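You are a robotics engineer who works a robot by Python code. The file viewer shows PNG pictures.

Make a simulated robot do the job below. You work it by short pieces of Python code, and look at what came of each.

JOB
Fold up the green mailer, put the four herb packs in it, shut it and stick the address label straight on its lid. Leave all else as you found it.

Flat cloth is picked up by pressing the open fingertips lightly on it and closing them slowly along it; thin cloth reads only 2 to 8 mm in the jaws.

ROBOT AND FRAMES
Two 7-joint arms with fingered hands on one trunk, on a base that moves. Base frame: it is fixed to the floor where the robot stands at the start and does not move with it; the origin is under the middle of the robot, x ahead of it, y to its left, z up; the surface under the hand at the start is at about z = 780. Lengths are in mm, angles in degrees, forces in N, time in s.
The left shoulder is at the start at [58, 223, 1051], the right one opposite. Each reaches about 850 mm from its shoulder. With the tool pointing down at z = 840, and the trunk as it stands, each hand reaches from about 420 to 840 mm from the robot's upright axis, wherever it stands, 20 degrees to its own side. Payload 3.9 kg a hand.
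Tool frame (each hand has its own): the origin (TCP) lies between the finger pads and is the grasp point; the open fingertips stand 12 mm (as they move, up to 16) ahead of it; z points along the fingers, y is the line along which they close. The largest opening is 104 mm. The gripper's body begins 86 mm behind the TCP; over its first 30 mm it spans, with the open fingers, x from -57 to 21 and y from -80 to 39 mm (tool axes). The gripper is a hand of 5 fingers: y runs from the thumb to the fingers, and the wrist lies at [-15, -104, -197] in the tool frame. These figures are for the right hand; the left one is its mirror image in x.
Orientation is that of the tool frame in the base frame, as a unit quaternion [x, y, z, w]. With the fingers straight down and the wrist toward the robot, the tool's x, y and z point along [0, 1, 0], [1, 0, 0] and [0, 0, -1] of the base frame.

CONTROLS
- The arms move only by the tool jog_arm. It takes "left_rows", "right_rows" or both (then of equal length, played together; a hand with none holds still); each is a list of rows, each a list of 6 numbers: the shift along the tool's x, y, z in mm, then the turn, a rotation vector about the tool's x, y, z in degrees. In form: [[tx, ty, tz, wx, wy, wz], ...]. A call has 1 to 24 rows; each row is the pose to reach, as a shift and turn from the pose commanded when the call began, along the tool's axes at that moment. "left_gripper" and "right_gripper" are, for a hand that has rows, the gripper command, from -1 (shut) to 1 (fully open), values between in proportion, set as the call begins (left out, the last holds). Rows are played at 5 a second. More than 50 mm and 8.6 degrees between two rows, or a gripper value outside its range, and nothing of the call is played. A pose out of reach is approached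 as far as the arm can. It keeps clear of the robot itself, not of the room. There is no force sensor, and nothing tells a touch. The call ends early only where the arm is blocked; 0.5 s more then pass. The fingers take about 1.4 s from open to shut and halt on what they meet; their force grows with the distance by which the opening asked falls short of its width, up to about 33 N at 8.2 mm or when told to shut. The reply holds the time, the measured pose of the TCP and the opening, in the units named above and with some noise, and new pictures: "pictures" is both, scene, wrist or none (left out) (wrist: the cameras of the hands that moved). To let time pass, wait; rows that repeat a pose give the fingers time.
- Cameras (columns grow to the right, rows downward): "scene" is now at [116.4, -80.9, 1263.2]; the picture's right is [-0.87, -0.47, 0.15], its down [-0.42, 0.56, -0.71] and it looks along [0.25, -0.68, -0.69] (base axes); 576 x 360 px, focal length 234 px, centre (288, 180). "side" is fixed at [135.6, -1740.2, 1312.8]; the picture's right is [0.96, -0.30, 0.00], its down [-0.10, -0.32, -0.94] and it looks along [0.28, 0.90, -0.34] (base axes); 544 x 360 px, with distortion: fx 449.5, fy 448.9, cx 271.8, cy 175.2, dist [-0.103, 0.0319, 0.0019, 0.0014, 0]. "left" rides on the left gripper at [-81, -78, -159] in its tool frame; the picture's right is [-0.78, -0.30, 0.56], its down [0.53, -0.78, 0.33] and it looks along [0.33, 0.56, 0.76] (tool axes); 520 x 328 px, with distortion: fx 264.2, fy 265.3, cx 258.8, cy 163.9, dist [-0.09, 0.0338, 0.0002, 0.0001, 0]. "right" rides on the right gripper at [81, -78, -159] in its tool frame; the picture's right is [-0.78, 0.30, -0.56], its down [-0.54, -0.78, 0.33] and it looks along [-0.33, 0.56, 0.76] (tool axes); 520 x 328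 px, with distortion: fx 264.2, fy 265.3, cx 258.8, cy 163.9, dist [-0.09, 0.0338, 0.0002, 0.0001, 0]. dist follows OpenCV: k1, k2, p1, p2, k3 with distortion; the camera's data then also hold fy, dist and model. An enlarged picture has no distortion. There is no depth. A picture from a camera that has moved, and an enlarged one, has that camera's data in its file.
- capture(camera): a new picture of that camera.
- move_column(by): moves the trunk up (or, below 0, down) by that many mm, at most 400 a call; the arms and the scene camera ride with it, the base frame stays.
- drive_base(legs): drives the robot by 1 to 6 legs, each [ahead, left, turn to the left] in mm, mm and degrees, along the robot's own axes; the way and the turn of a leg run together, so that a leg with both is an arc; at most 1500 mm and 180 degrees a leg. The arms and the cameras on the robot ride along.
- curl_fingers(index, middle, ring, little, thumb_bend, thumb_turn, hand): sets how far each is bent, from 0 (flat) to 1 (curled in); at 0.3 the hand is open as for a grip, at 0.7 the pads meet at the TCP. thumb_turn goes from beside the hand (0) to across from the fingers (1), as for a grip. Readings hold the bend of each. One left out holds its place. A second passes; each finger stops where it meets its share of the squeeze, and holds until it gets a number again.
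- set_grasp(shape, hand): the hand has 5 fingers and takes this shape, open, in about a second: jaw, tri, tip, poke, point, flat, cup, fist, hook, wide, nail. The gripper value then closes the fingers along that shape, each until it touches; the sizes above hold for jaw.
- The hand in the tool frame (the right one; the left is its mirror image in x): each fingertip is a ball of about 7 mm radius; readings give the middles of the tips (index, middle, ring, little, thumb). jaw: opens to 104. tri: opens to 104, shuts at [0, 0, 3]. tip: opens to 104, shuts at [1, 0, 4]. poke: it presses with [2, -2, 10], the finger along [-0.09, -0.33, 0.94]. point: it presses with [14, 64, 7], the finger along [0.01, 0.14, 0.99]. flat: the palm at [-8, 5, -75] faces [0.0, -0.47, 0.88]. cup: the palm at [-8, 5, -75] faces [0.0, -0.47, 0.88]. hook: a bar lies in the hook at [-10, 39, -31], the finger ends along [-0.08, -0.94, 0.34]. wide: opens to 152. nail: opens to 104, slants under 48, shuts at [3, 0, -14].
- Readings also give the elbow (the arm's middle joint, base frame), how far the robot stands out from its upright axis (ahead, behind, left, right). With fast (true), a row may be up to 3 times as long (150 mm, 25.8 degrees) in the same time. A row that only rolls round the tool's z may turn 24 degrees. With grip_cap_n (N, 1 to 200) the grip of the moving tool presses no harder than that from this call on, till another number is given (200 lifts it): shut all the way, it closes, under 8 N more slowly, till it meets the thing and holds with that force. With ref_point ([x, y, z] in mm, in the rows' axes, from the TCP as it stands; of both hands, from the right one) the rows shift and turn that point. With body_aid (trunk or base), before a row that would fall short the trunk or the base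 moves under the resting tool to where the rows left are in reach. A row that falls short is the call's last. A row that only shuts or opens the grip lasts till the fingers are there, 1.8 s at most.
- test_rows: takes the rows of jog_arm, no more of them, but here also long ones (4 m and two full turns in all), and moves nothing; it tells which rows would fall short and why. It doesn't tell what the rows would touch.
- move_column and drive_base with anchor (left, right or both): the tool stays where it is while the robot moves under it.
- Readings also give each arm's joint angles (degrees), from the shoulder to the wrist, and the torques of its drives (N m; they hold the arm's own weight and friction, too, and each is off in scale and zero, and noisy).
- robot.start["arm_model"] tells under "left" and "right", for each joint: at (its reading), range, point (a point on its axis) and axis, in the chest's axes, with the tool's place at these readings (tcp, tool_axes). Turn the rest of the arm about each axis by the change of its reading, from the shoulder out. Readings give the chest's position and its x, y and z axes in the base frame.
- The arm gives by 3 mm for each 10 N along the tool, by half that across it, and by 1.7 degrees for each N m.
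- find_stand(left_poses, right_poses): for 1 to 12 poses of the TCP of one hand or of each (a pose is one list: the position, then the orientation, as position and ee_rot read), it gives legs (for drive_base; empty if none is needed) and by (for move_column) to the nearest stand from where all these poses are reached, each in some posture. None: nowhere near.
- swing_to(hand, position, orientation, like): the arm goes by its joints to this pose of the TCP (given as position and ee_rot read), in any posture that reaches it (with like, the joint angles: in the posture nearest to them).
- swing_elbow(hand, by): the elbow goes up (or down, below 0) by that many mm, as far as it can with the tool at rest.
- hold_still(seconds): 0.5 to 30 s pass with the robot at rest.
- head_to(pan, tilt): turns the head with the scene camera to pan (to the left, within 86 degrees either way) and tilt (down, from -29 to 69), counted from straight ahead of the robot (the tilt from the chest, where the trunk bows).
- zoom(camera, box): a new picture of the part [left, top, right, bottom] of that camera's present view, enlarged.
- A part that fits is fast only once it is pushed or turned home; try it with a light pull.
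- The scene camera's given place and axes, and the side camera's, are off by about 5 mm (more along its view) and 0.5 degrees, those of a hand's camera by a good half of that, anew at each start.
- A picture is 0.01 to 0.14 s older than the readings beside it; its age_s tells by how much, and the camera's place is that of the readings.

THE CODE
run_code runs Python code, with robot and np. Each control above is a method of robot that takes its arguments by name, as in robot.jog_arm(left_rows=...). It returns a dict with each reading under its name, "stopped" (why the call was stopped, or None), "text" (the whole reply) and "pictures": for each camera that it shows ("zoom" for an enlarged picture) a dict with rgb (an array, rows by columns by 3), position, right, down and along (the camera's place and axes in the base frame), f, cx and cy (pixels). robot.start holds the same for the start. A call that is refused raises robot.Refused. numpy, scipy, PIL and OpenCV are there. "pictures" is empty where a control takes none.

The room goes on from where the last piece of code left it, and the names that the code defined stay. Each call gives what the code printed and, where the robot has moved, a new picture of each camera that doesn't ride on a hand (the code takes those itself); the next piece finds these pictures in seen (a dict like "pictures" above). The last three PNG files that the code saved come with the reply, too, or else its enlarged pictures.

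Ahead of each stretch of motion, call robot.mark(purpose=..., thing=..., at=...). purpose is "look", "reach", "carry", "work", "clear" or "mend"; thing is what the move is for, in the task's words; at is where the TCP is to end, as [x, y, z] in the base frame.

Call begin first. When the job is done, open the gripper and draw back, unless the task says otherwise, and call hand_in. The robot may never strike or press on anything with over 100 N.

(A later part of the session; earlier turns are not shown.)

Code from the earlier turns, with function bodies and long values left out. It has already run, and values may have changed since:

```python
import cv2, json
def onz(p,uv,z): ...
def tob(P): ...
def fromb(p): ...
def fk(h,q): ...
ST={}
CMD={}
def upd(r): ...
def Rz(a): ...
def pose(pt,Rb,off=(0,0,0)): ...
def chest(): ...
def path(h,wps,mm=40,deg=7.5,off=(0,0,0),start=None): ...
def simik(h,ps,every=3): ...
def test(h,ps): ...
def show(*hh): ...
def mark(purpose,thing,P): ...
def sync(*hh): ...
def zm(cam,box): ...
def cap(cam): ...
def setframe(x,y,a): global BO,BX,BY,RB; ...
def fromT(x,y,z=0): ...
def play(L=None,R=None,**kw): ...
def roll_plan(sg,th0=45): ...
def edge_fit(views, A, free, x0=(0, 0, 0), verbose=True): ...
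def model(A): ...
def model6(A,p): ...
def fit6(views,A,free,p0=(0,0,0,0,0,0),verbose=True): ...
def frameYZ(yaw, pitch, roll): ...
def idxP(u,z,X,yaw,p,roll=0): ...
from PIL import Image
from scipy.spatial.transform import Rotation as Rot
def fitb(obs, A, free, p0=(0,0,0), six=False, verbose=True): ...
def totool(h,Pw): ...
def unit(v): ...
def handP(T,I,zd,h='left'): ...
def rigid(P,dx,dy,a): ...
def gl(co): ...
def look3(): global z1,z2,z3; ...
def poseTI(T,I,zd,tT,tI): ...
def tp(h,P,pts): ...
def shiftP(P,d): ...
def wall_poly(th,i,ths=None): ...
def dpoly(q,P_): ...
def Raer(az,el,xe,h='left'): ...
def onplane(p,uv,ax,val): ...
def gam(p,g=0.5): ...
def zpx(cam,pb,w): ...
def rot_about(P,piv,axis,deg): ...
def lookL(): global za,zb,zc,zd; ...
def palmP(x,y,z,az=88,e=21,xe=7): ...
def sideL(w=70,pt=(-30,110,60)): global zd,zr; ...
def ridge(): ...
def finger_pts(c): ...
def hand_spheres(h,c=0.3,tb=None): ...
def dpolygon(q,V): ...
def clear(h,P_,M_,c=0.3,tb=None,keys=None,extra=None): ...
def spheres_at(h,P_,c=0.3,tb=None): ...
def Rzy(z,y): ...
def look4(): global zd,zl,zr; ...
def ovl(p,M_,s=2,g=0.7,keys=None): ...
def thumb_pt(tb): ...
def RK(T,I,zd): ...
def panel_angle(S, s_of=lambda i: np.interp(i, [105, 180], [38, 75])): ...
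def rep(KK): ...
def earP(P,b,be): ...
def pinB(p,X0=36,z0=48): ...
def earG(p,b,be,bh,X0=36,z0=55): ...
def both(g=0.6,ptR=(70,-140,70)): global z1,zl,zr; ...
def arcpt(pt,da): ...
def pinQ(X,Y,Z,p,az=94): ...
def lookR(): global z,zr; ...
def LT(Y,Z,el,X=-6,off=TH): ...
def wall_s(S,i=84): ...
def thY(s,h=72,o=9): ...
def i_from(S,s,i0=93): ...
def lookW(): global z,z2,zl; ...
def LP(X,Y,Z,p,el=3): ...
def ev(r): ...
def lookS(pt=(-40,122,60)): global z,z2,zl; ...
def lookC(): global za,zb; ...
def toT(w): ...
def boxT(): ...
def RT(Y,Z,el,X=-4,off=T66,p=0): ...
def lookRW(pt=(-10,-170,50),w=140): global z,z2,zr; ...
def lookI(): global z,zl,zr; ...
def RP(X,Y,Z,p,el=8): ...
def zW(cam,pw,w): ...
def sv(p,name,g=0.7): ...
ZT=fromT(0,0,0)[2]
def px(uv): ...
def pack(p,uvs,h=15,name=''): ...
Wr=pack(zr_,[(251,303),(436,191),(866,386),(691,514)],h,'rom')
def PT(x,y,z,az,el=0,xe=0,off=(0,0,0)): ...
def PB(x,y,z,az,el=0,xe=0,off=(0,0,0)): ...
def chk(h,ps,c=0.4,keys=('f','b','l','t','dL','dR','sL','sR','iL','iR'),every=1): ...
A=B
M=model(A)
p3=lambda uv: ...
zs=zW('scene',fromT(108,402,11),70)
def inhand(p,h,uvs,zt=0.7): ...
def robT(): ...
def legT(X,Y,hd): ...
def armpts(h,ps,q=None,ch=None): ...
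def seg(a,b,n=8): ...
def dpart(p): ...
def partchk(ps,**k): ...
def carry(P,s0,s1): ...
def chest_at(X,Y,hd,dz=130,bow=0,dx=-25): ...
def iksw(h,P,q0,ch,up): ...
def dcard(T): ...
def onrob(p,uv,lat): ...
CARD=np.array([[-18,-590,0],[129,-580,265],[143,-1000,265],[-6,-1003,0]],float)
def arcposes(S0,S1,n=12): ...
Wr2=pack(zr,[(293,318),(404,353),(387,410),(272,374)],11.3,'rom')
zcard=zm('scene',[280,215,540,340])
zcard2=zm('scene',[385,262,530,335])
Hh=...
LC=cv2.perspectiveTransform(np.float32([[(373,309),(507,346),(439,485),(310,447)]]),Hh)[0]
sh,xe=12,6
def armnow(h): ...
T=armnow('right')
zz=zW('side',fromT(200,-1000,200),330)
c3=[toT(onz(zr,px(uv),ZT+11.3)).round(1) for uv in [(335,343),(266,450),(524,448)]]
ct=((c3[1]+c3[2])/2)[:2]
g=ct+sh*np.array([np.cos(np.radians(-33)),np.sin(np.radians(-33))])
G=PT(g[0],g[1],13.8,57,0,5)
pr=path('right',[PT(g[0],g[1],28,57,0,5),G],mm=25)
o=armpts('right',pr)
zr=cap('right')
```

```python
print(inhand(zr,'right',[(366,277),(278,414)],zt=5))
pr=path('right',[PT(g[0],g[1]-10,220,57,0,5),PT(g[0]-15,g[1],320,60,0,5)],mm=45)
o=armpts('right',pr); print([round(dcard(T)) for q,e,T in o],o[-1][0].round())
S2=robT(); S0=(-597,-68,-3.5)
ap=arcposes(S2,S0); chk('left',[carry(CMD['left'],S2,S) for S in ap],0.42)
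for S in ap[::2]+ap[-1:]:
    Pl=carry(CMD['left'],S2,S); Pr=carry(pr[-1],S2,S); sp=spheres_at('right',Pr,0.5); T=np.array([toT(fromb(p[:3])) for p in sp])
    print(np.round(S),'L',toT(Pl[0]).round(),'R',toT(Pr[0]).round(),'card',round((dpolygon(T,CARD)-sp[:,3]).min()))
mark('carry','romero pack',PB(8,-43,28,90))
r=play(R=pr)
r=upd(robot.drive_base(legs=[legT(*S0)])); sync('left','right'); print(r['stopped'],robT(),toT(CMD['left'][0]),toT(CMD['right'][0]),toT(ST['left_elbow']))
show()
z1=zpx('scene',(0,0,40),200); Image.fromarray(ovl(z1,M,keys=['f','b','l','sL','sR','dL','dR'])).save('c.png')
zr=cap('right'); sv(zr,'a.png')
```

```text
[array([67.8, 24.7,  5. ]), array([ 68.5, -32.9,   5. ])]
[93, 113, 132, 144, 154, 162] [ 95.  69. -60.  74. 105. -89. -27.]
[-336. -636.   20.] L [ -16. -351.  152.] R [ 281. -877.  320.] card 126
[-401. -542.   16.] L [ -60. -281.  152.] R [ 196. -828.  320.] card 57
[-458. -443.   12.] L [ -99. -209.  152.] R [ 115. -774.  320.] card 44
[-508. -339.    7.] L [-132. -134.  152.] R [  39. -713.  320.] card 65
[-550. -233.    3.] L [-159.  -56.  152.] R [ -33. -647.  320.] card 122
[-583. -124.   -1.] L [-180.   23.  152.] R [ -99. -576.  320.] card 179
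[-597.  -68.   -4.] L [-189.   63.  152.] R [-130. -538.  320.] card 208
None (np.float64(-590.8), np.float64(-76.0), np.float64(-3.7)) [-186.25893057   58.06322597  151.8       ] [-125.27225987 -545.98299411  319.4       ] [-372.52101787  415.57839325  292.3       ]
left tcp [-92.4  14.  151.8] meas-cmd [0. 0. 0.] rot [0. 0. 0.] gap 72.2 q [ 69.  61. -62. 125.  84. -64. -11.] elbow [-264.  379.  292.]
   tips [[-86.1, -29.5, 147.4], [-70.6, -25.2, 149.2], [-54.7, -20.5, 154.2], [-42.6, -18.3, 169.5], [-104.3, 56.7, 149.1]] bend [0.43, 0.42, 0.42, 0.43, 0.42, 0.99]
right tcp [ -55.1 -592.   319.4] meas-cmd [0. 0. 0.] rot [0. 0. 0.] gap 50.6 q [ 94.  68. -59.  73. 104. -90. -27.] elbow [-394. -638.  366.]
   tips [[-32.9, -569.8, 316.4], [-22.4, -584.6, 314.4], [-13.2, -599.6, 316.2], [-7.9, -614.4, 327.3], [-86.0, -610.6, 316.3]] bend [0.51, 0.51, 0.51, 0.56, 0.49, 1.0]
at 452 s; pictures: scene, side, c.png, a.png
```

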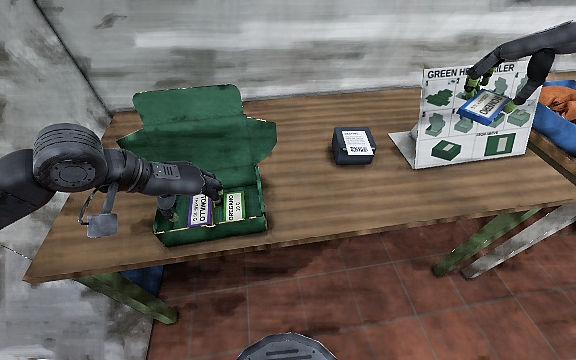

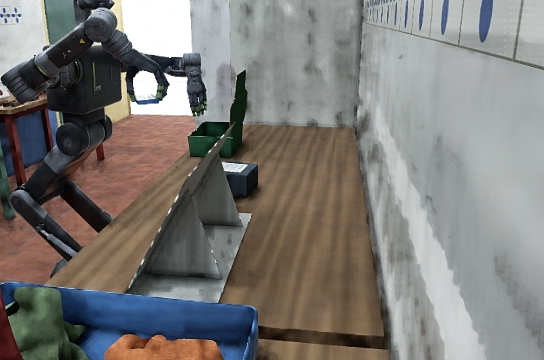

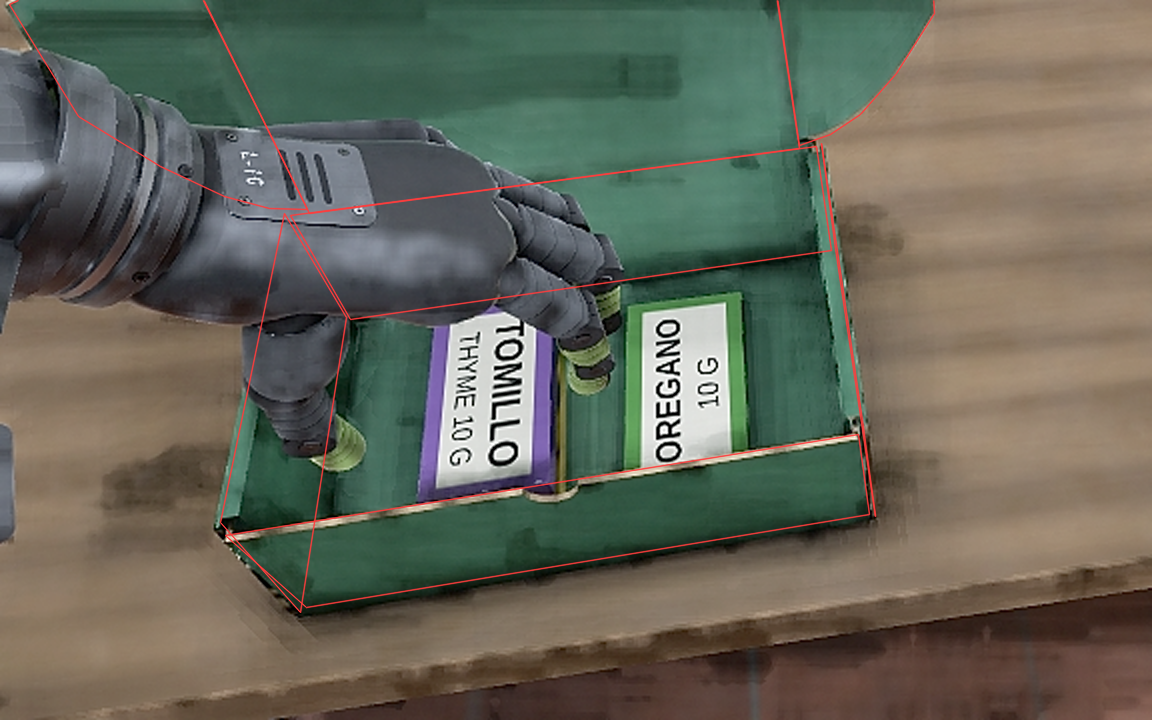

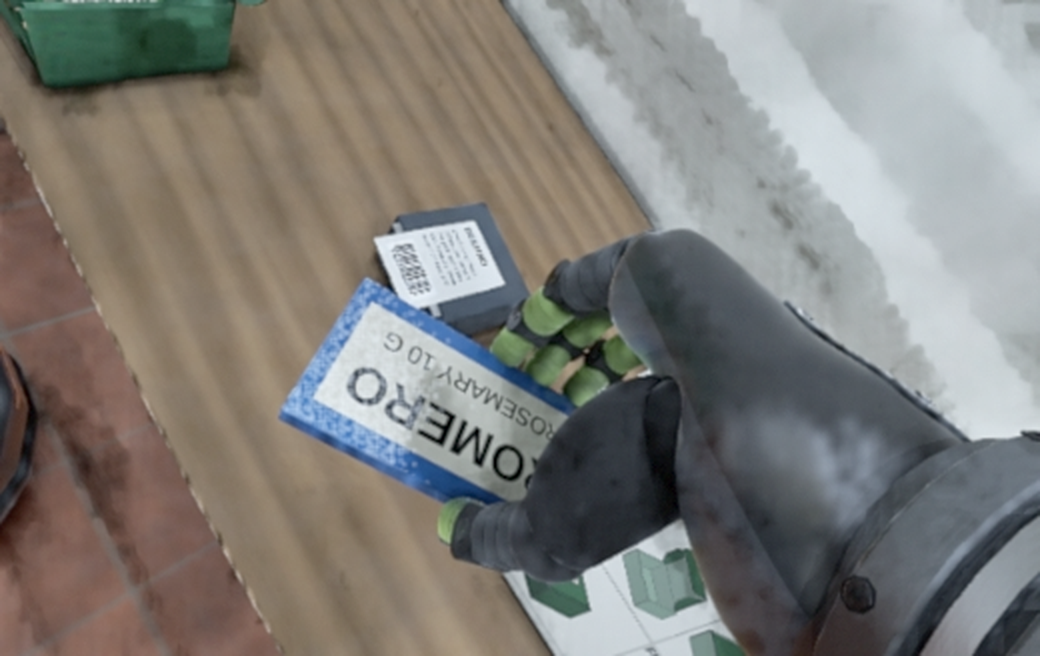

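```python
pr=path('right',[PB(-40,-350,200,58,0,4),PB(-10,-160,130,80,0,3),PB(5,-42,115,90,0,3)],mm=48,deg=8)
pd=path('right',[PB(5,-42,50,90,0,3),PB(5,-42,29.3,90,0,3)],mm=30,start=pr[-1])
pl=path('left',[PB(-40,110,135,-88,0,4),PB(-25,124,105,-90,0,0),PB(-25,124.5,48,-90,0,0)],mm=22,deg=8)
chk('right',pr+pd,0.5); chk('left',pl,0.46); o=partchk(pl); print(len(pl),len(pr+pd))
def hh(pl,pr,cl=0.45,cr=0.45):
    dm=[]
    for i in range(max(len(pl),len(pr))):
        a=spheres_at('left',pl[min(i,len(pl)-1)],cl); b=spheres_at('right',pr[min(i,len(pr)-1)],cr)
        dm.append(round(float((np.linalg.norm(a[:,None,:3]-b[None,:,:3],axis=2)-a[:,3,None]-b[None,:,3]).min())))
    return dm
print(hh(pl,pr+pd)); simik('right',pr+pd,4)
```

```text
[(102, 0), (100, 0), (99, 0), (98, 0), (98, 0), (98, 0), (101, 0), (104, 0), (106, 0), (107, 0), (109, 0)]
11 18
[508, 478, 448, 418, 389, 360, 328, 296, 258, 222, 185, 146, 106, 66, 62, 59, 57, 59]
0 [ 90.  68. -59.  80. 106. -86. -26.] 0.0 elbow [-391. -636.  362.] wrist [-119. -639.  495.]
4 [ 82.  59. -63.  96. 104. -74. -23.] 0.0 elbow [-345. -615.  331.] wrist [ -81. -492.  415.]
8 [ 79.  38. -69.  92.  98. -70. -27.] 0.0 elbow [-256. -538.  298.] wrist [ -31. -344.  354.]
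12 [ 79.  12. -74.  71.  97. -69. -39.] 0.0 elbow [-189. -405.  284.] wrist [  19. -187.  316.]
16 [ 74.   3. -76.  58.  96. -66. -48.] 0.0 elbow [-189. -356.  254.] wrist [  30. -146.  246.]
17 [ 72.   2. -77.  57.  95. -64. -50.] 0.0 elbow [-192. -352.  244.] wrist [  30. -146.  226.]
at 452 s; pictures: none, as the robot has not moved
```

```python
mark('carry','romero pack',pd[-1])
r=play(L=pl,R=pr+pd,lg=-0.05)
show()
zr=cap('right'); sv(zr,'a.png'); zl=cap('left'); sv(zl,'b.png'); z1=zpx('scene',(0,0,40),200); sv(z1,'c.png')
print([np.round(finger_pts(c),0).tolist() for c in (0,0.3,0.5,0.7)])
```

```text
left tcp [-27.7 124.   47.1] meas-cmd [-2.7 -0.5 -0.9] rot [-0.2 -0.  -0.1] gap 49.2 q [ 59.  61. -62.  92. 107. -68. -64.] elbow [-277.  375.  266.]
   tips [[-33.3, 92.1, 42.9], [-17.1, 92.3, 43.2], [0.1, 92.5, 47.0], [14.4, 88.5, 58.4], [-27.7, 156.8, 44.1]] bend [0.51, 0.51, 0.51, 0.51, 0.5, 1.0]
right tcp [  3.9 -39.9  28. ] meas-cmd [-1.1  2.1 -1.3] rot [-0.1  0.1 -0.2] gap 50.4 q [ 72.   2. -76.  57.  94. -65. -49.] elbow [-192. -351.  244.]
   tips [[-3.2, -9.3, 24.8], [14.9, -8.2, 23.3], [31.0, -8.1, 26.5], [47.5, -11.5, 37.3], [3.6, -76.0, 24.9]] bend [0.51, 0.51, 0.51, 0.56, 0.52, 1.0]
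[[[20.0, -68.0], [60.0, -45.0], [82.0, -33.0], [98.0, -23.0]], [[20.0, -68.0], [47.0, -37.0], [58.0, -16.0], [59.0, 3.0]], [[20.0, -68.0], [42.0, -36.0], [43.0, -13.0], [34.0, 4.0]], [[20.0, -68.0], [33.0, -31.0], [24.0, -8.0], [7.0, 4.0]]]
at 457 s; pictures: scene, side, a.png, b.png, c.png
```

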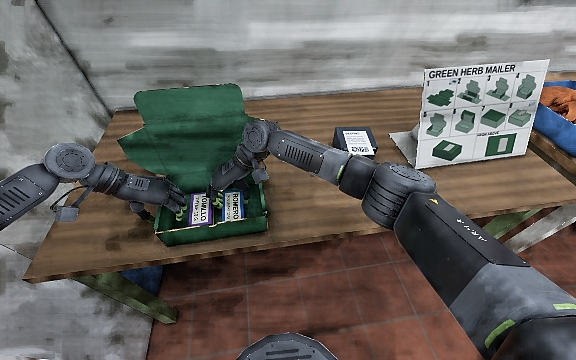

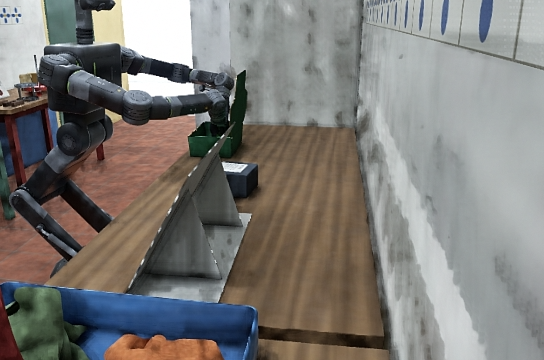

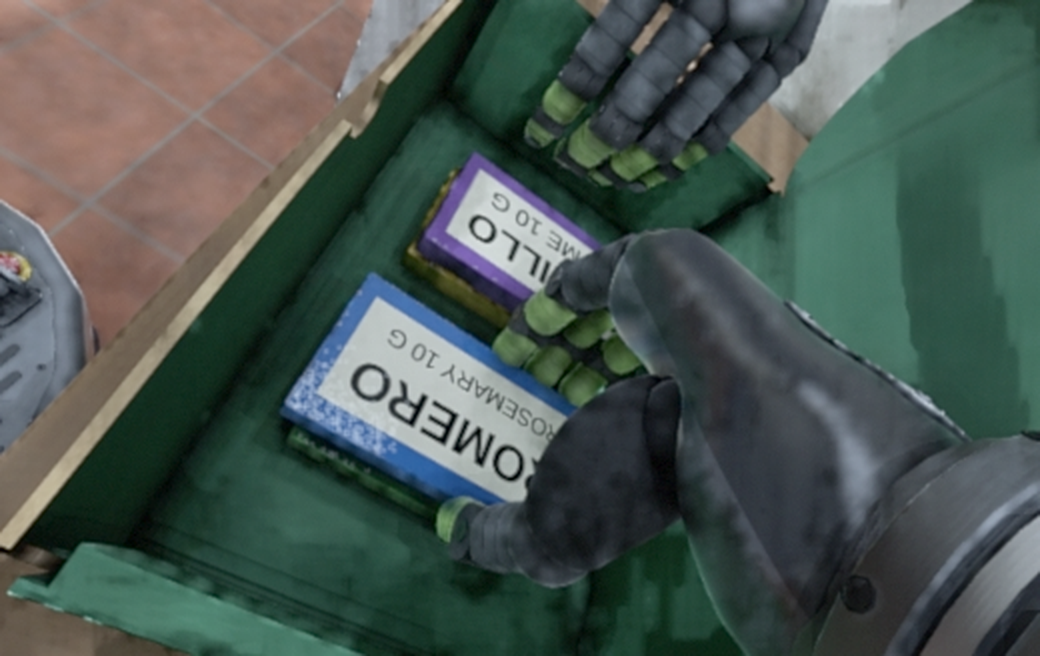

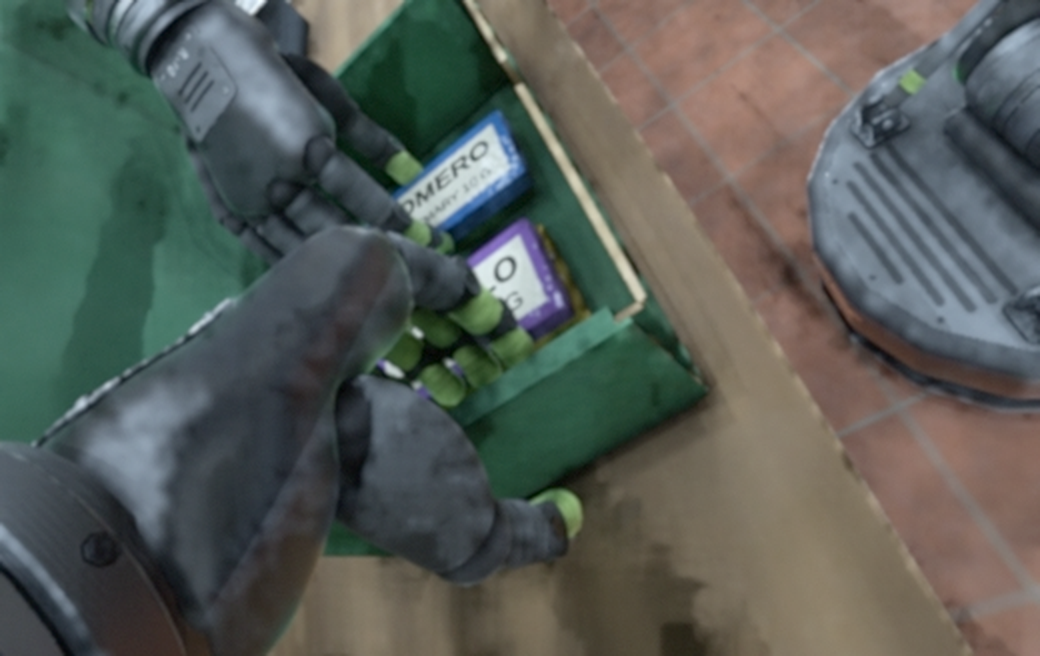

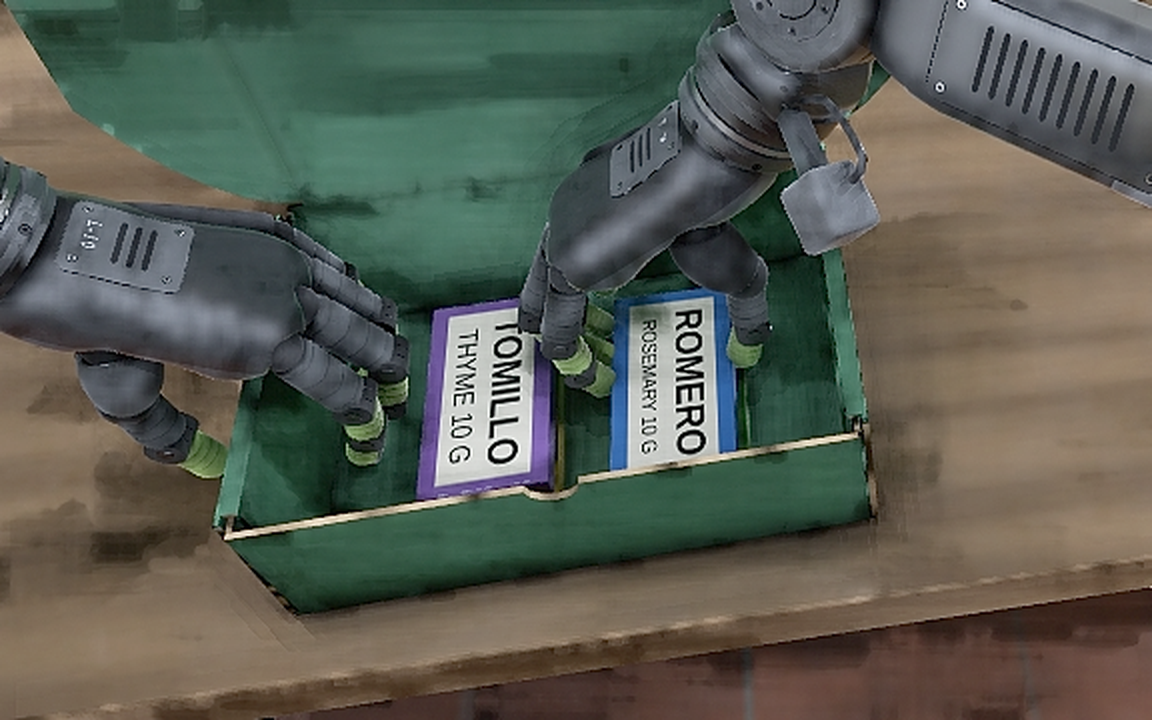

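```python
print(A['b'],A['l'],M['l'].round(1).tolist())
HG=M['l'][0][[0,2]]; CR=M['l'][1][[0,2]]; lean0=np.degrees(np.arctan2(CR[0]-HG[0],CR[1]-HG[1])); print(HG,CR,lean0)
def tuckP(t,el,lean=3,rp=59,Y=-20,az=0):
    """pinch point on the tuck; lean = lid's backward lean"""
    C=HG+159*np.array([np.sin(np.radians(lean)),np.cos(np.radians(lean))]); a=np.radians(lean-t)
    p=C+rp*np.array([np.sin(a),np.cos(a)]); return PB(p[0],Y,p[1],az,el,0,off=(0,0,3.5))
P0=CMD['right']
T0=tuckP(0,12,lean0)
pa=[P0,P0]+path('right',[PB(5,-42,50,90,0,3),PB(-5,-44,130,82,0,2),PB(0,-40,260,30,8),PB(35,-25,340,3,12),PB(98,-20,342,0,12),T0],mm=42,deg=8)
chk('right',pa,0.46); simik('right',pa,3); print(min(hh([CMD['left']],pa,0.7,0.46)))
TH_=[0,8,16,24,32,40,48,56,64,72,80,88,96,104,110,115]; EL_=np.interp(TH_,[0,8,40,115],[12,24,56,84])
pf=[tuckP(t,e,np.interp(t,[0,60],[lean0,1])) for t,e in zip(TH_,EL_)]
q=armpts('right',pa)[-1][0]
for t,P,(q_,e,T) in zip(TH_,pf,armpts('right',pf,q=q)):
    B=dict(A); B['t']=t; B['l']=A['l']+lean0-np.interp(t,[0,60],[lean0,1]); Mt=model(B)
    print(t,tob(P[0]).round(),q_.round(),round(e),T[3].round(),T[5].round(),clear('right',P,Mt,0.7,keys=['f','l','dL','dR','sR']))
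print(hh([CMD['left']],pf,0.7,0.7))
```

```text
89.22347128457977 -5.2671787914365265 [[82.6, -117.0, 81.5], [99.3, -117.0, 239.6], [99.3, 117.0, 239.6], [82.6, 117.0, 81.5]]
[82.58420543 81.49265278] [ 99.32485334 239.60890972] 6.043707506856749
0 [ 72.   3. -75.  58.  94. -65. -50.] 0.0 elbow [-192. -352.  241.] wrist [  30. -146.  225.]
3 [ 77.   7. -75.  68.  93. -66. -38.] 0.0 elbow [-186. -374.  267.] wrist [  16. -149.  286.]
6 [ 83.  13. -74.  84.  81. -63.  -5.] 0.0 elbow [-185. -407.  303.] wrist [ -31. -152.  360.]
9 [ 88.  14. -74.  94.  65. -68.  30.] 0.0 elbow [-182. -412.  332.] wrist [ -79. -138.  409.]
12 [ 95.   9. -73.  95.  54. -81.  55.] 0.0 elbow [-175. -385.  370.] wrist [-109. -102.  458.]
15 [103.  -1. -73.  83.  50. -93.  69.] 0.0 elbow [-173. -328.  417.] wrist [-107.  -47.  511.]
18 [100.  -6. -76.  65.  46. -83.  64.] 0.0 elbow [-171. -297.  399.] wrist [-38. -35. 473.]
72
0 [105. -20. 302.] [100.  -6. -76.  65.  46. -83.  64.] 0 [-253. -256.  399.] [-130.   11.  473.] {'Z': (290, 24)}
8 [ 93. -20. 302.] [ 98.  -2. -81.  80.  34. -83.  75.] 0 [-250. -279.  388.] [-174.    9.  440.] {'Z': (288, 24)}
16 [ 82. -20. 301.] [ 97.  -1. -84.  88.  25. -85.  82.] 0 [-249. -289.  381.] [-203.    8.  413.] {'Z': (286, 24)}
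24 [ 71. -20. 298.] [ 96.   0. -88.  94.  15. -88.  88.] 0 [-249. -295.  373.] [-227.    7.  382.] {'Z': (283, 24)}
32 [ 61. -20. 294.] [ 95.   1. -93.  98.   6. -91.  93.] 0 [-249. -296.  364.] [-247.    7.  349.] {'Z': (279, 24)}
40 [ 51. -20. 289.] [ 94.   0. -98. 100.  -4. -95.  98.] 0 [-249. -294.  355.] [-263.    6.  313.] {'Z': (263, 39)}
48 [ 43. -20. 283.] [  93.   -0. -100.  101.   -8.  -97.   99.] 0 [-249. -292.  349.] [-272.    6.  295.] {'Z': (246, 39)}
56 [ 35. -20. 276.] [  92.   -1. -103.  102.  -12.  -99.  101.] 0 [-249. -289.  343.] [-280.    5.  277.] {'Z': (227, 39)}
64 [ 30. -20. 269.] [  91.   -1. -106.  102.  -16. -101.  103.] 0 [-250. -285.  337.] [-285.    5.  258.] {'Z': (208, 39)}
72 [ 26. -20. 261.] [  90.   -2. -108.  101.  -20. -103.  105.] 0 [-250. -281.  330.] [-288.    5.  238.] {'Z': (189, 39)}
80 [ 24. -20. 253.] [  89.   -3. -111.  100.  -23. -104.  106.] 0 [-251. -277.  323.] [-288.    5.  219.] {'Z': (169, 39)}
88 [ 23. -20. 245.] [  87.   -4. -113.   98.  -27. -106.  108.] 0 [-252. -272.  315.] [-287.    5.  199.] {'Z': (149, 39)}
96 [ 23. -20. 236.] [  86.   -5. -116.   95.  -30. -107.  110.] 0 [-254. -268.  307.] [-285.    5.  179.] {'Z': (129, 39)}
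104 [ 24. -20. 228.] [  85.   -6. -118.   92.  -33. -108.  112.] 0 [-256. -262.  299.] [-280.    5.  160.] {'Z': (110, 39)}
110 [ 26. -20. 222.] [  84.   -6. -120.   90.  -35. -108.  113.] 0 [-257. -258.  293.] [-276.    6.  145.] {'Z': (96, 39)}
115 [ 28. -20. 217.] [  83.   -7. -121.   87.  -37. -109.  114.] 0 [-259. -255.  288.] [-271.    6.  134.] {'Z': (84, 39)}
[183, 166, 157, 149, 137, 119, 113, 107, 103, 99, 97, 97, 98, 94, 87, 82]
at 457 s; pictures: none, as the robot has not moved
```

```python
def tuckP(t,el,lean=3,rp=59,Y=-45,tw=10):
    C=HG+159*np.array([np.sin(np.radians(lean)),np.cos(np.radians(lean))]); a=np.radians(lean-t)
    p=C+rp*np.array([np.sin(a),np.cos(a)])
    return pose((p[0],Y,p[1]),Raer(0,el,0)@Rot.from_euler('y',tw,degrees=True).as_matrix(),(0,0,3.5))
T0=tuckP(0,12,lean0); print(tob(T0[0]+T0[1]@np.array([-15,-104,-197])))
pa=[P0,P0]+path('right',[PB(5,-42,50,90,0,3),PB(-5,-46,130,82,0,3),PB(0,-55,260,30,8,8),shiftP(T0,(-65,0,42)),shiftP(T0,(-6,0,42)),T0],mm=42,deg=8)
chk('right',pa,0.46); simik('right',pa,3)
pf=[tuckP(t,e,np.interp(t,[0,60],[lean0,1])) for t,e in zip(TH_,EL_)]
q=armpts('right',pa)[-1][0]
for t,P,(q_,e,T) in list(zip(TH_,pf,armpts('right',pf,q=q)))[::3]:
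    print(t,tob(P[0]).round(),q_.round(),round(e),T[3].round(),T[5].round())
r=test('right',pa[2:]+pf)
```

```text
[-36.70199184 -94.58857592 467.24947266]
0 [ 72.   3. -75.  58.  94. -65. -50.] 0.0 elbow [-192. -352.  241.] wrist [  30. -146.  225.]
3 [ 77.   7. -74.  67.  93. -66. -38.] 0.0 elbow [-186. -373.  267.] wrist [  18. -150.  286.]
6 [ 82.  14. -73.  83.  85. -63.  -7.] 0.0 elbow [-187. -412.  300.] wrist [ -22. -164.  358.]
9 [ 86.  17. -72.  94.  71. -64.  27.] 0.0 elbow [-189. -430.  324.] wrist [ -65. -166.  405.]
12 [ 92.  15. -70.  97.  58. -75.  55.] 0.0 elbow [-183. -418.  357.] wrist [ -97. -144.  455.]
15 [101.   6. -71.  89.  51. -88.  74.] 0.0 elbow [-175. -370.  404.] wrist [-102.  -95.  509.]
18 [ 99.   3. -72.  75.  49. -79.  67.] 0.0 elbow [-171. -351.  393.] wrist [-40. -95. 488.]
19 [ 97.   3. -73.  75.  48. -77.  68.] 0.0 elbow [-170. -353.  381.] wrist [-37. -95. 467.]
0 [105. -46. 302.] [ 97.   3. -73.  75.  48. -77.  68.] 0 [-250. -312.  381.] [-127.  -48.  467.]
24 [ 71. -46. 298.] [ 90.  10. -83. 102.  12. -79.  88.] 0 [-254. -351.  342.] [-221.  -52.  378.]
48 [ 43. -46. 283.] [ 85.  11. -93. 109. -17. -85.  98.] 0 [-259. -356.  307.] [-265.  -54.  292.]
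72 [ 26. -46. 261.] [  81.   11. -100.  109.  -32.  -89.  103.] 0 [-263. -353.  284.] [-280.  -54.  236.]
96 [ 23. -46. 236.] [  78.    9. -107.  103.  -45.  -91.  108.] 0 [-268. -345.  262.] [-277.  -54.  178.]
115 [ 28. -46. 217.] [  75.    7. -111.   95.  -54.  -93.  114.] 0 [-271. -334.  247.] [-263.  -54.  133.]
right every row is in reach
right fingertips at the last pose, as now bent (base frame): [[469.0, 7.0, 1027.0], [466.0, -10.0, 1028.0], [458.0, -24.0, 1028.0], [442.0, -37.0, 1025.0], [461.0, 4.0, 961.0]]
at 457 s; pictures: scene, side
```

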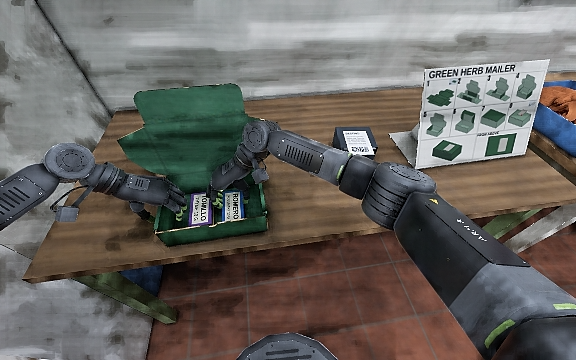

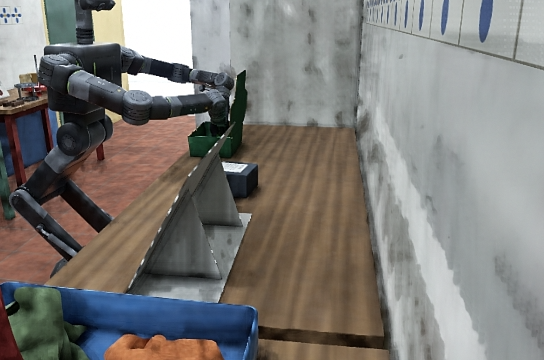

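```python
mark('clear','romero pack',pa[5])
r=play(L=[CMD['left']],R=pa[:6],rg=0.3,lg=-1,grip_cap_n=15)
mark('reach','tuck flap of the lid',T0)
r=play(R=pa[6:])
show()
def lookT(pt=(60,0,230),w=150):
    global zr,zs,z1,zl
    zr=cap('right'); sv(zr,'a.png'); zs=zpx('side',pt,w); sv(zs,'b.png',0.6); z1=zpx('scene',(30,0,150),300); sv(z1,'c.png')
lookT()
```

```text
left tcp [-27.7 123.7  47. ] meas-cmd [-2.7 -0.8 -1. ] rot [-0.3 -0.1 -0.2] gap 2.4 q [ 59.  60. -63.  92. 107. -68. -64.] elbow [-275.  374.  267.]
   tips [[-33.8, 116.5, 43.6], [-17.3, 118.3, 43.1], [0.8, 119.7, 48.0], [15.1, 118.6, 59.6], [-28.7, 137.0, 44.1]] bend [0.7, 0.7, 0.71, 0.71, 0.66, 1.0]
right tcp [106.1 -46.1 301.1] meas-cmd [ 1.3 -0.5 -0.6] rot [-0.2  0.3  0. ] gap 65.6 q [ 99.   3. -77.  75.  50. -75.  69.] elbow [-174. -361.  393.]
   tips [[146.1, -39.6, 306.7], [147.5, -56.2, 304.1], [147.7, -72.6, 306.0], [147.9, -90.2, 314.8], [65.7, -45.7, 289.3]] bend [0.44, 0.44, 0.44, 0.44, 0.45, 0.99]
at 464 s; pictures: scene, side, a.png, b.png, c.png
```

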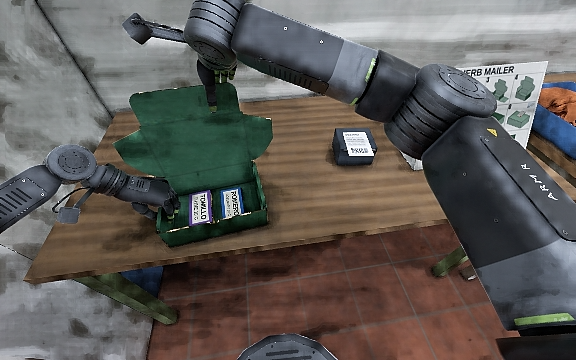

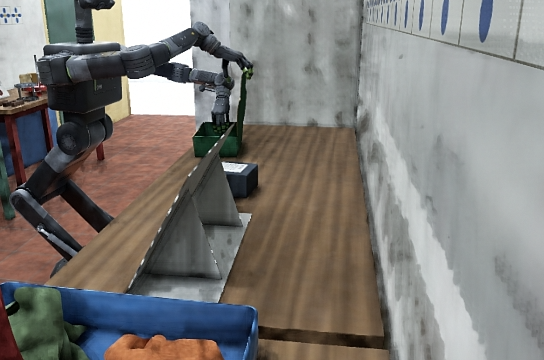

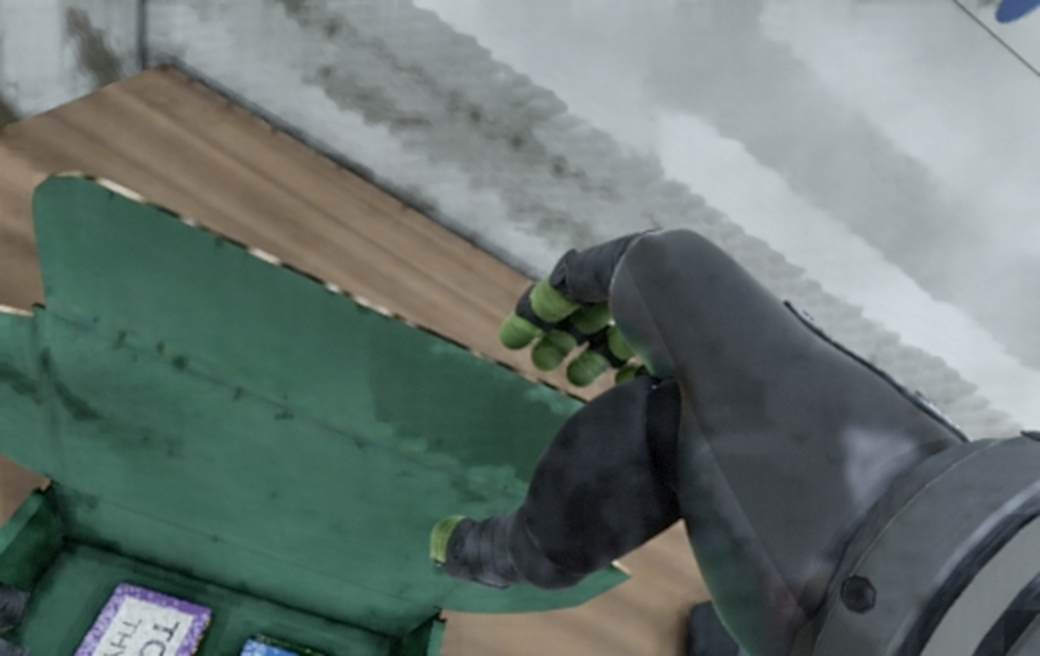

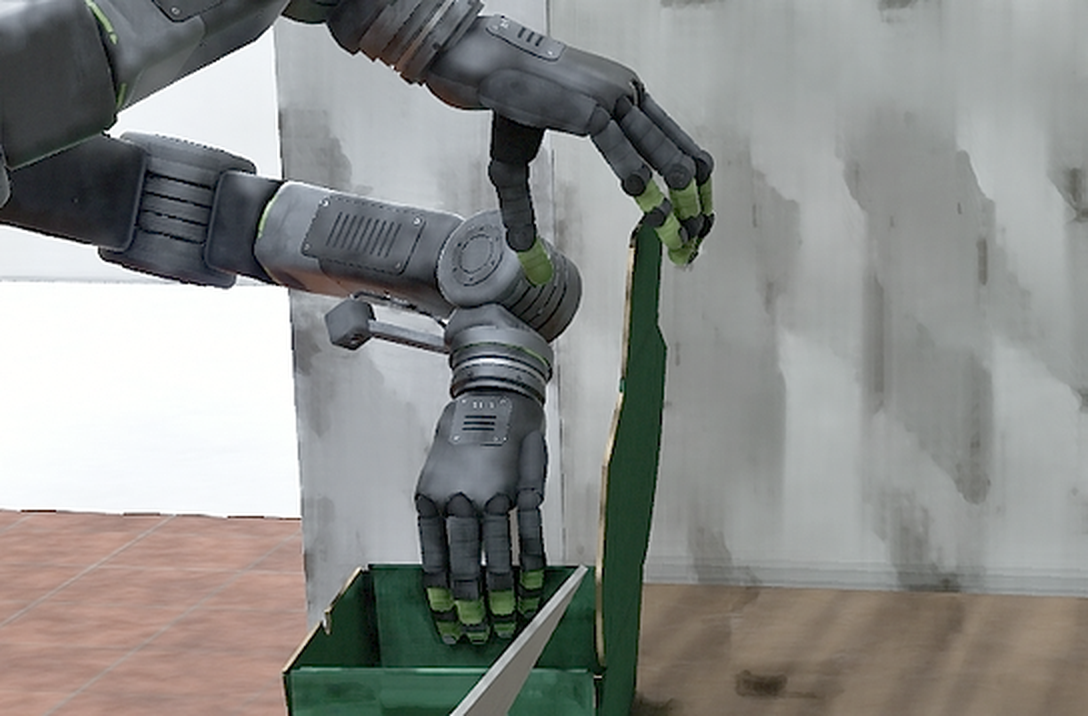

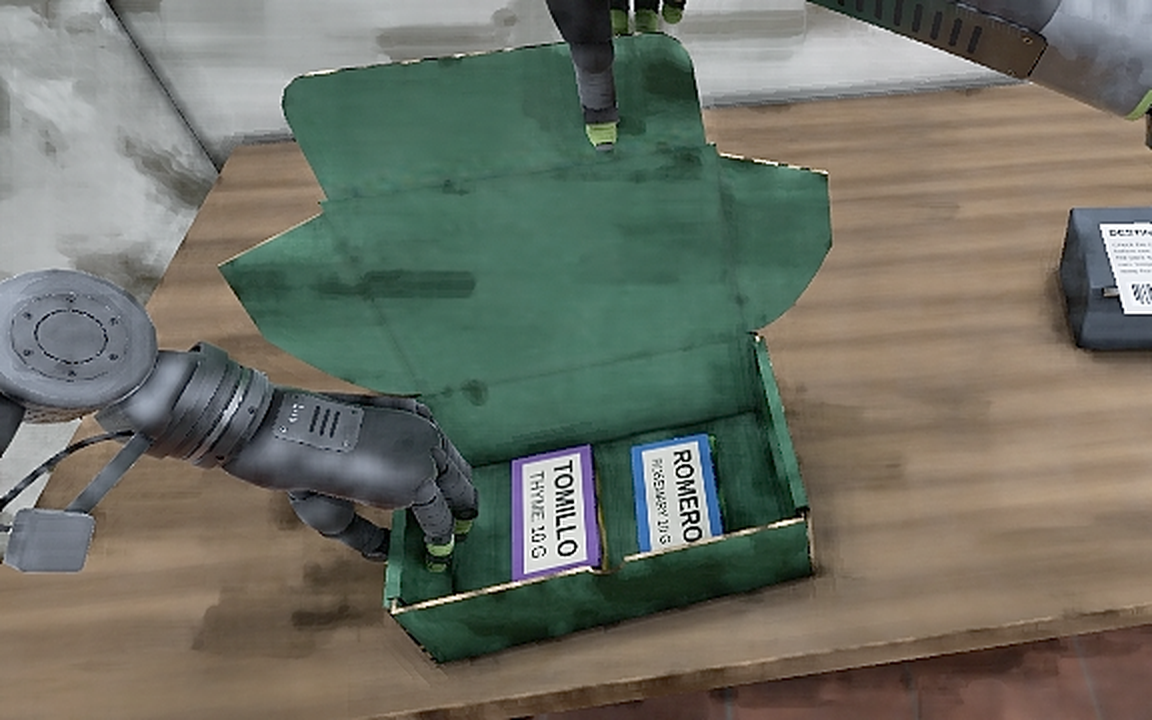

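```python
obs=[(z1,'f',2,(391,609)),(z1,'f',1,(803,520)),(z1,'dL',5,(219,266)),(z1,'dR',5,(829,173)),(z1,'l',1,(716,144)),(z1,'l',2,(320,203)),(z1,'sR',0,(812,573)),(z1,'f',3,(440,658)),(zr,'l',2,(33,305)),(zr,'t',4,(78,174))]
x,B,M_=fitb(obs,A,['f','b','l'],(0,0,3))
Image.fromarray(ovl(z1,M_,keys=['base','f','b','l','t','sL','sR','dL','dR'])).save('c.png')
Image.fromarray(ovl(zs,M_,keys=['base','f','b','l','t','sL','sR','dL','dR'])).save('b.png')
```

```text
pose [10.4  4.7  4.6] {'f': np.float64(84.2), 'b': np.float64(83.9), 'l': np.float64(3.6)}
res [[-1.4, 1.0], [-0.2, -1.3], [-1.7, 0.3], [-2.6, -0.1], [-1.5, 2.8], [0.4, 1.5], [-0.2, -0.4], [0.0, -0.2], [2.7, 1.4], [5.8, 4.4]]
at 464 s; pictures: c.png, b.png
```

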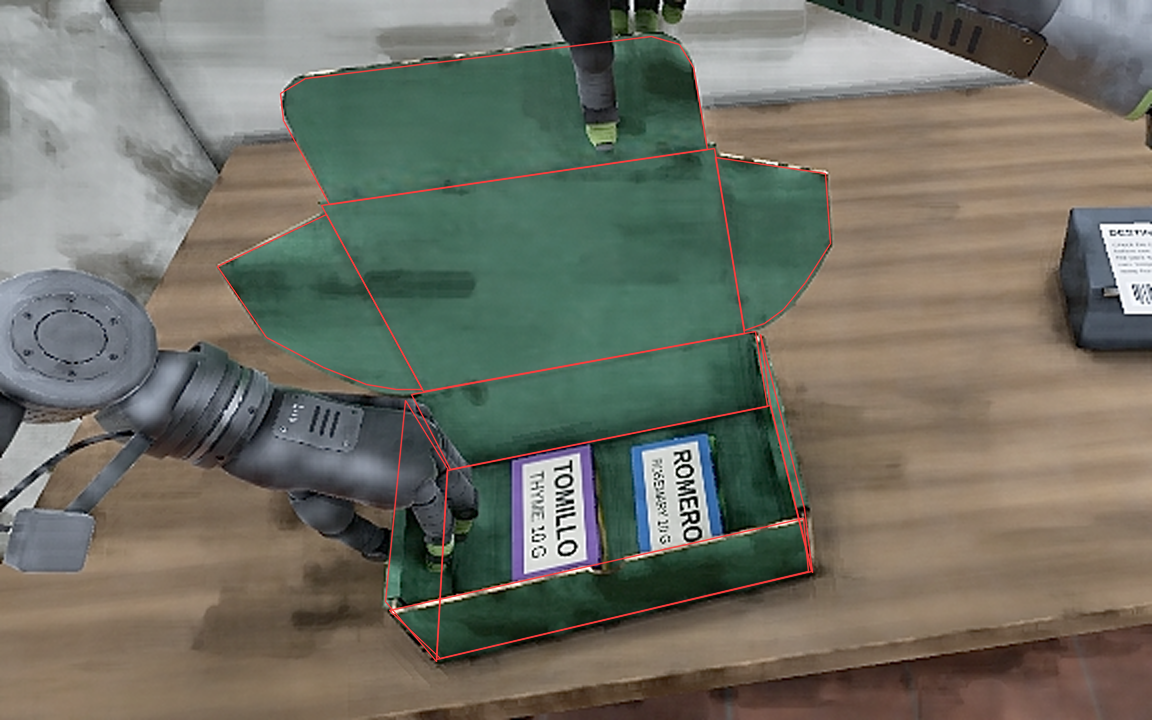

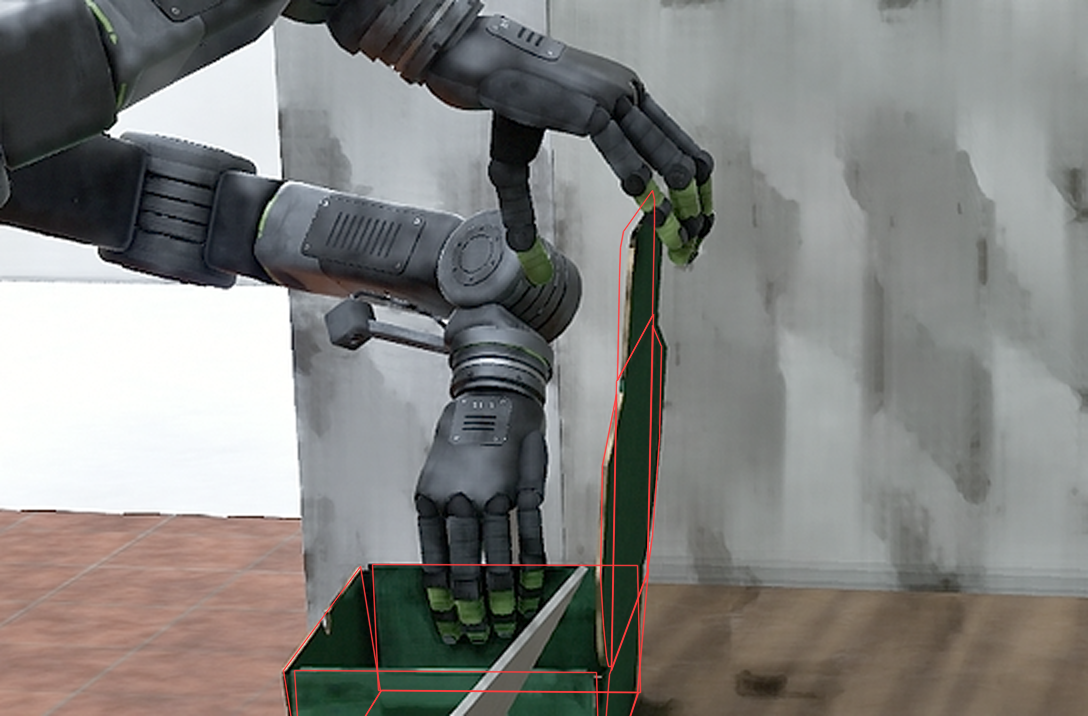

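```python
obs2=obs[:-1]+[(zs,'dL',5,(667,346)),(zs,'dR',5,(622,389)),(zs,'sR',2,(597,671)),(zs,'sR',3,(286,671)),(zs,'sL',3,(368,565)),(zs,'f',1,(285,673))]
x,B,M_=fitb(obs2,A,['f','b','l'],(10,4,4.6))
setframe(*x[:3]); A=B; M=model(A); print(boxT())
HG=M['l'][0][[0,2]]; CR=M['l'][1][[0,2]]; lean0=np.degrees(np.arctan2(CR[0]-HG[0],CR[1]-HG[1])); print(HG,CR,lean0, tob(CMD['right'][0]))
def tuckP(t,el,lean=3,rp=57,Y=-50,tw=10):
    C=HG+159*np.array([np.sin(np.radians(lean)),np.cos(np.radians(lean))]); a=np.radians(lean-t)
    p=C+rp*np.array([np.sin(a),np.cos(a)])
    return pose((p[0],Y,p[1]),Raer(0,el,0)@Rot.from_euler('y',tw,degrees=True).as_matrix(),(0,0,3.5))
T0=tuckP(0,8,lean0)
mark('work','tuck flap of the lid',tuckP(115,84,1))
r=play(R=[T0]*3,rg=-1,grip_cap_n=30)
show(); lookT()
```

```text
pose [9.5 4.3 4.9] {'f': np.float64(85.2), 'b': np.float64(80.3), 'l': np.float64(7.6)}
res [[-0.7, 0.8], [0.3, -2.2], [-0.8, -0.8], [-3.4, -1.6], [-2.0, 1.6], [1.0, 0.6], [0.5, -0.1], [0.7, 1.2], [5.0, -0.1], [-1.6, 0.5], [-6.8, 40.2], [-1.1, 0.5], [3.8, -0.4], [0.8, -0.5], [-0.5, -1.4]]
(array([-84.1,  52.4,   0. ]), np.float64(7.1))
[94.9135367  80.36746499] [100.53996466 239.26788446] 2.027911269165825 [ 90.80377347 -57.79582145 301.65248559]
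left tcp [-27.1 122.3  47. ] meas-cmd [-2.9 -0.4 -1. ] rot [-0.3 -0.  -0.1] gap 2.4 q [ 59.  60. -63.  92. 107. -68. -64.] elbow [-252.  392.  267.]
   tips [[-33.8, 115.6, 43.6], [-17.2, 116.0, 43.1], [1.0, 115.9, 48.0], [15.1, 113.6, 59.6], [-27.0, 135.6, 44.1]] bend [0.7, 0.7, 0.71, 0.71, 0.66, 1.0]
right tcp [100.5 -51.5 297.9] meas-cmd [-1.6 -0.9 -1.7] rot [-0.3 -0.1  0. ] gap 42.0 q [ 98.   1. -75.  67.  56. -72.  59.] elbow [-212. -330.  392.]
   tips [[125.7, -45.1, 298.6], [127.7, -61.7, 295.8], [128.2, -79.2, 297.5], [126.5, -96.0, 306.6], [72.2, -51.0, 291.5]] bend [0.56, 0.55, 0.55, 0.57, 0.53, 1.0]
at 466 s; pictures: scene, side, a.png, b.png, c.png
```

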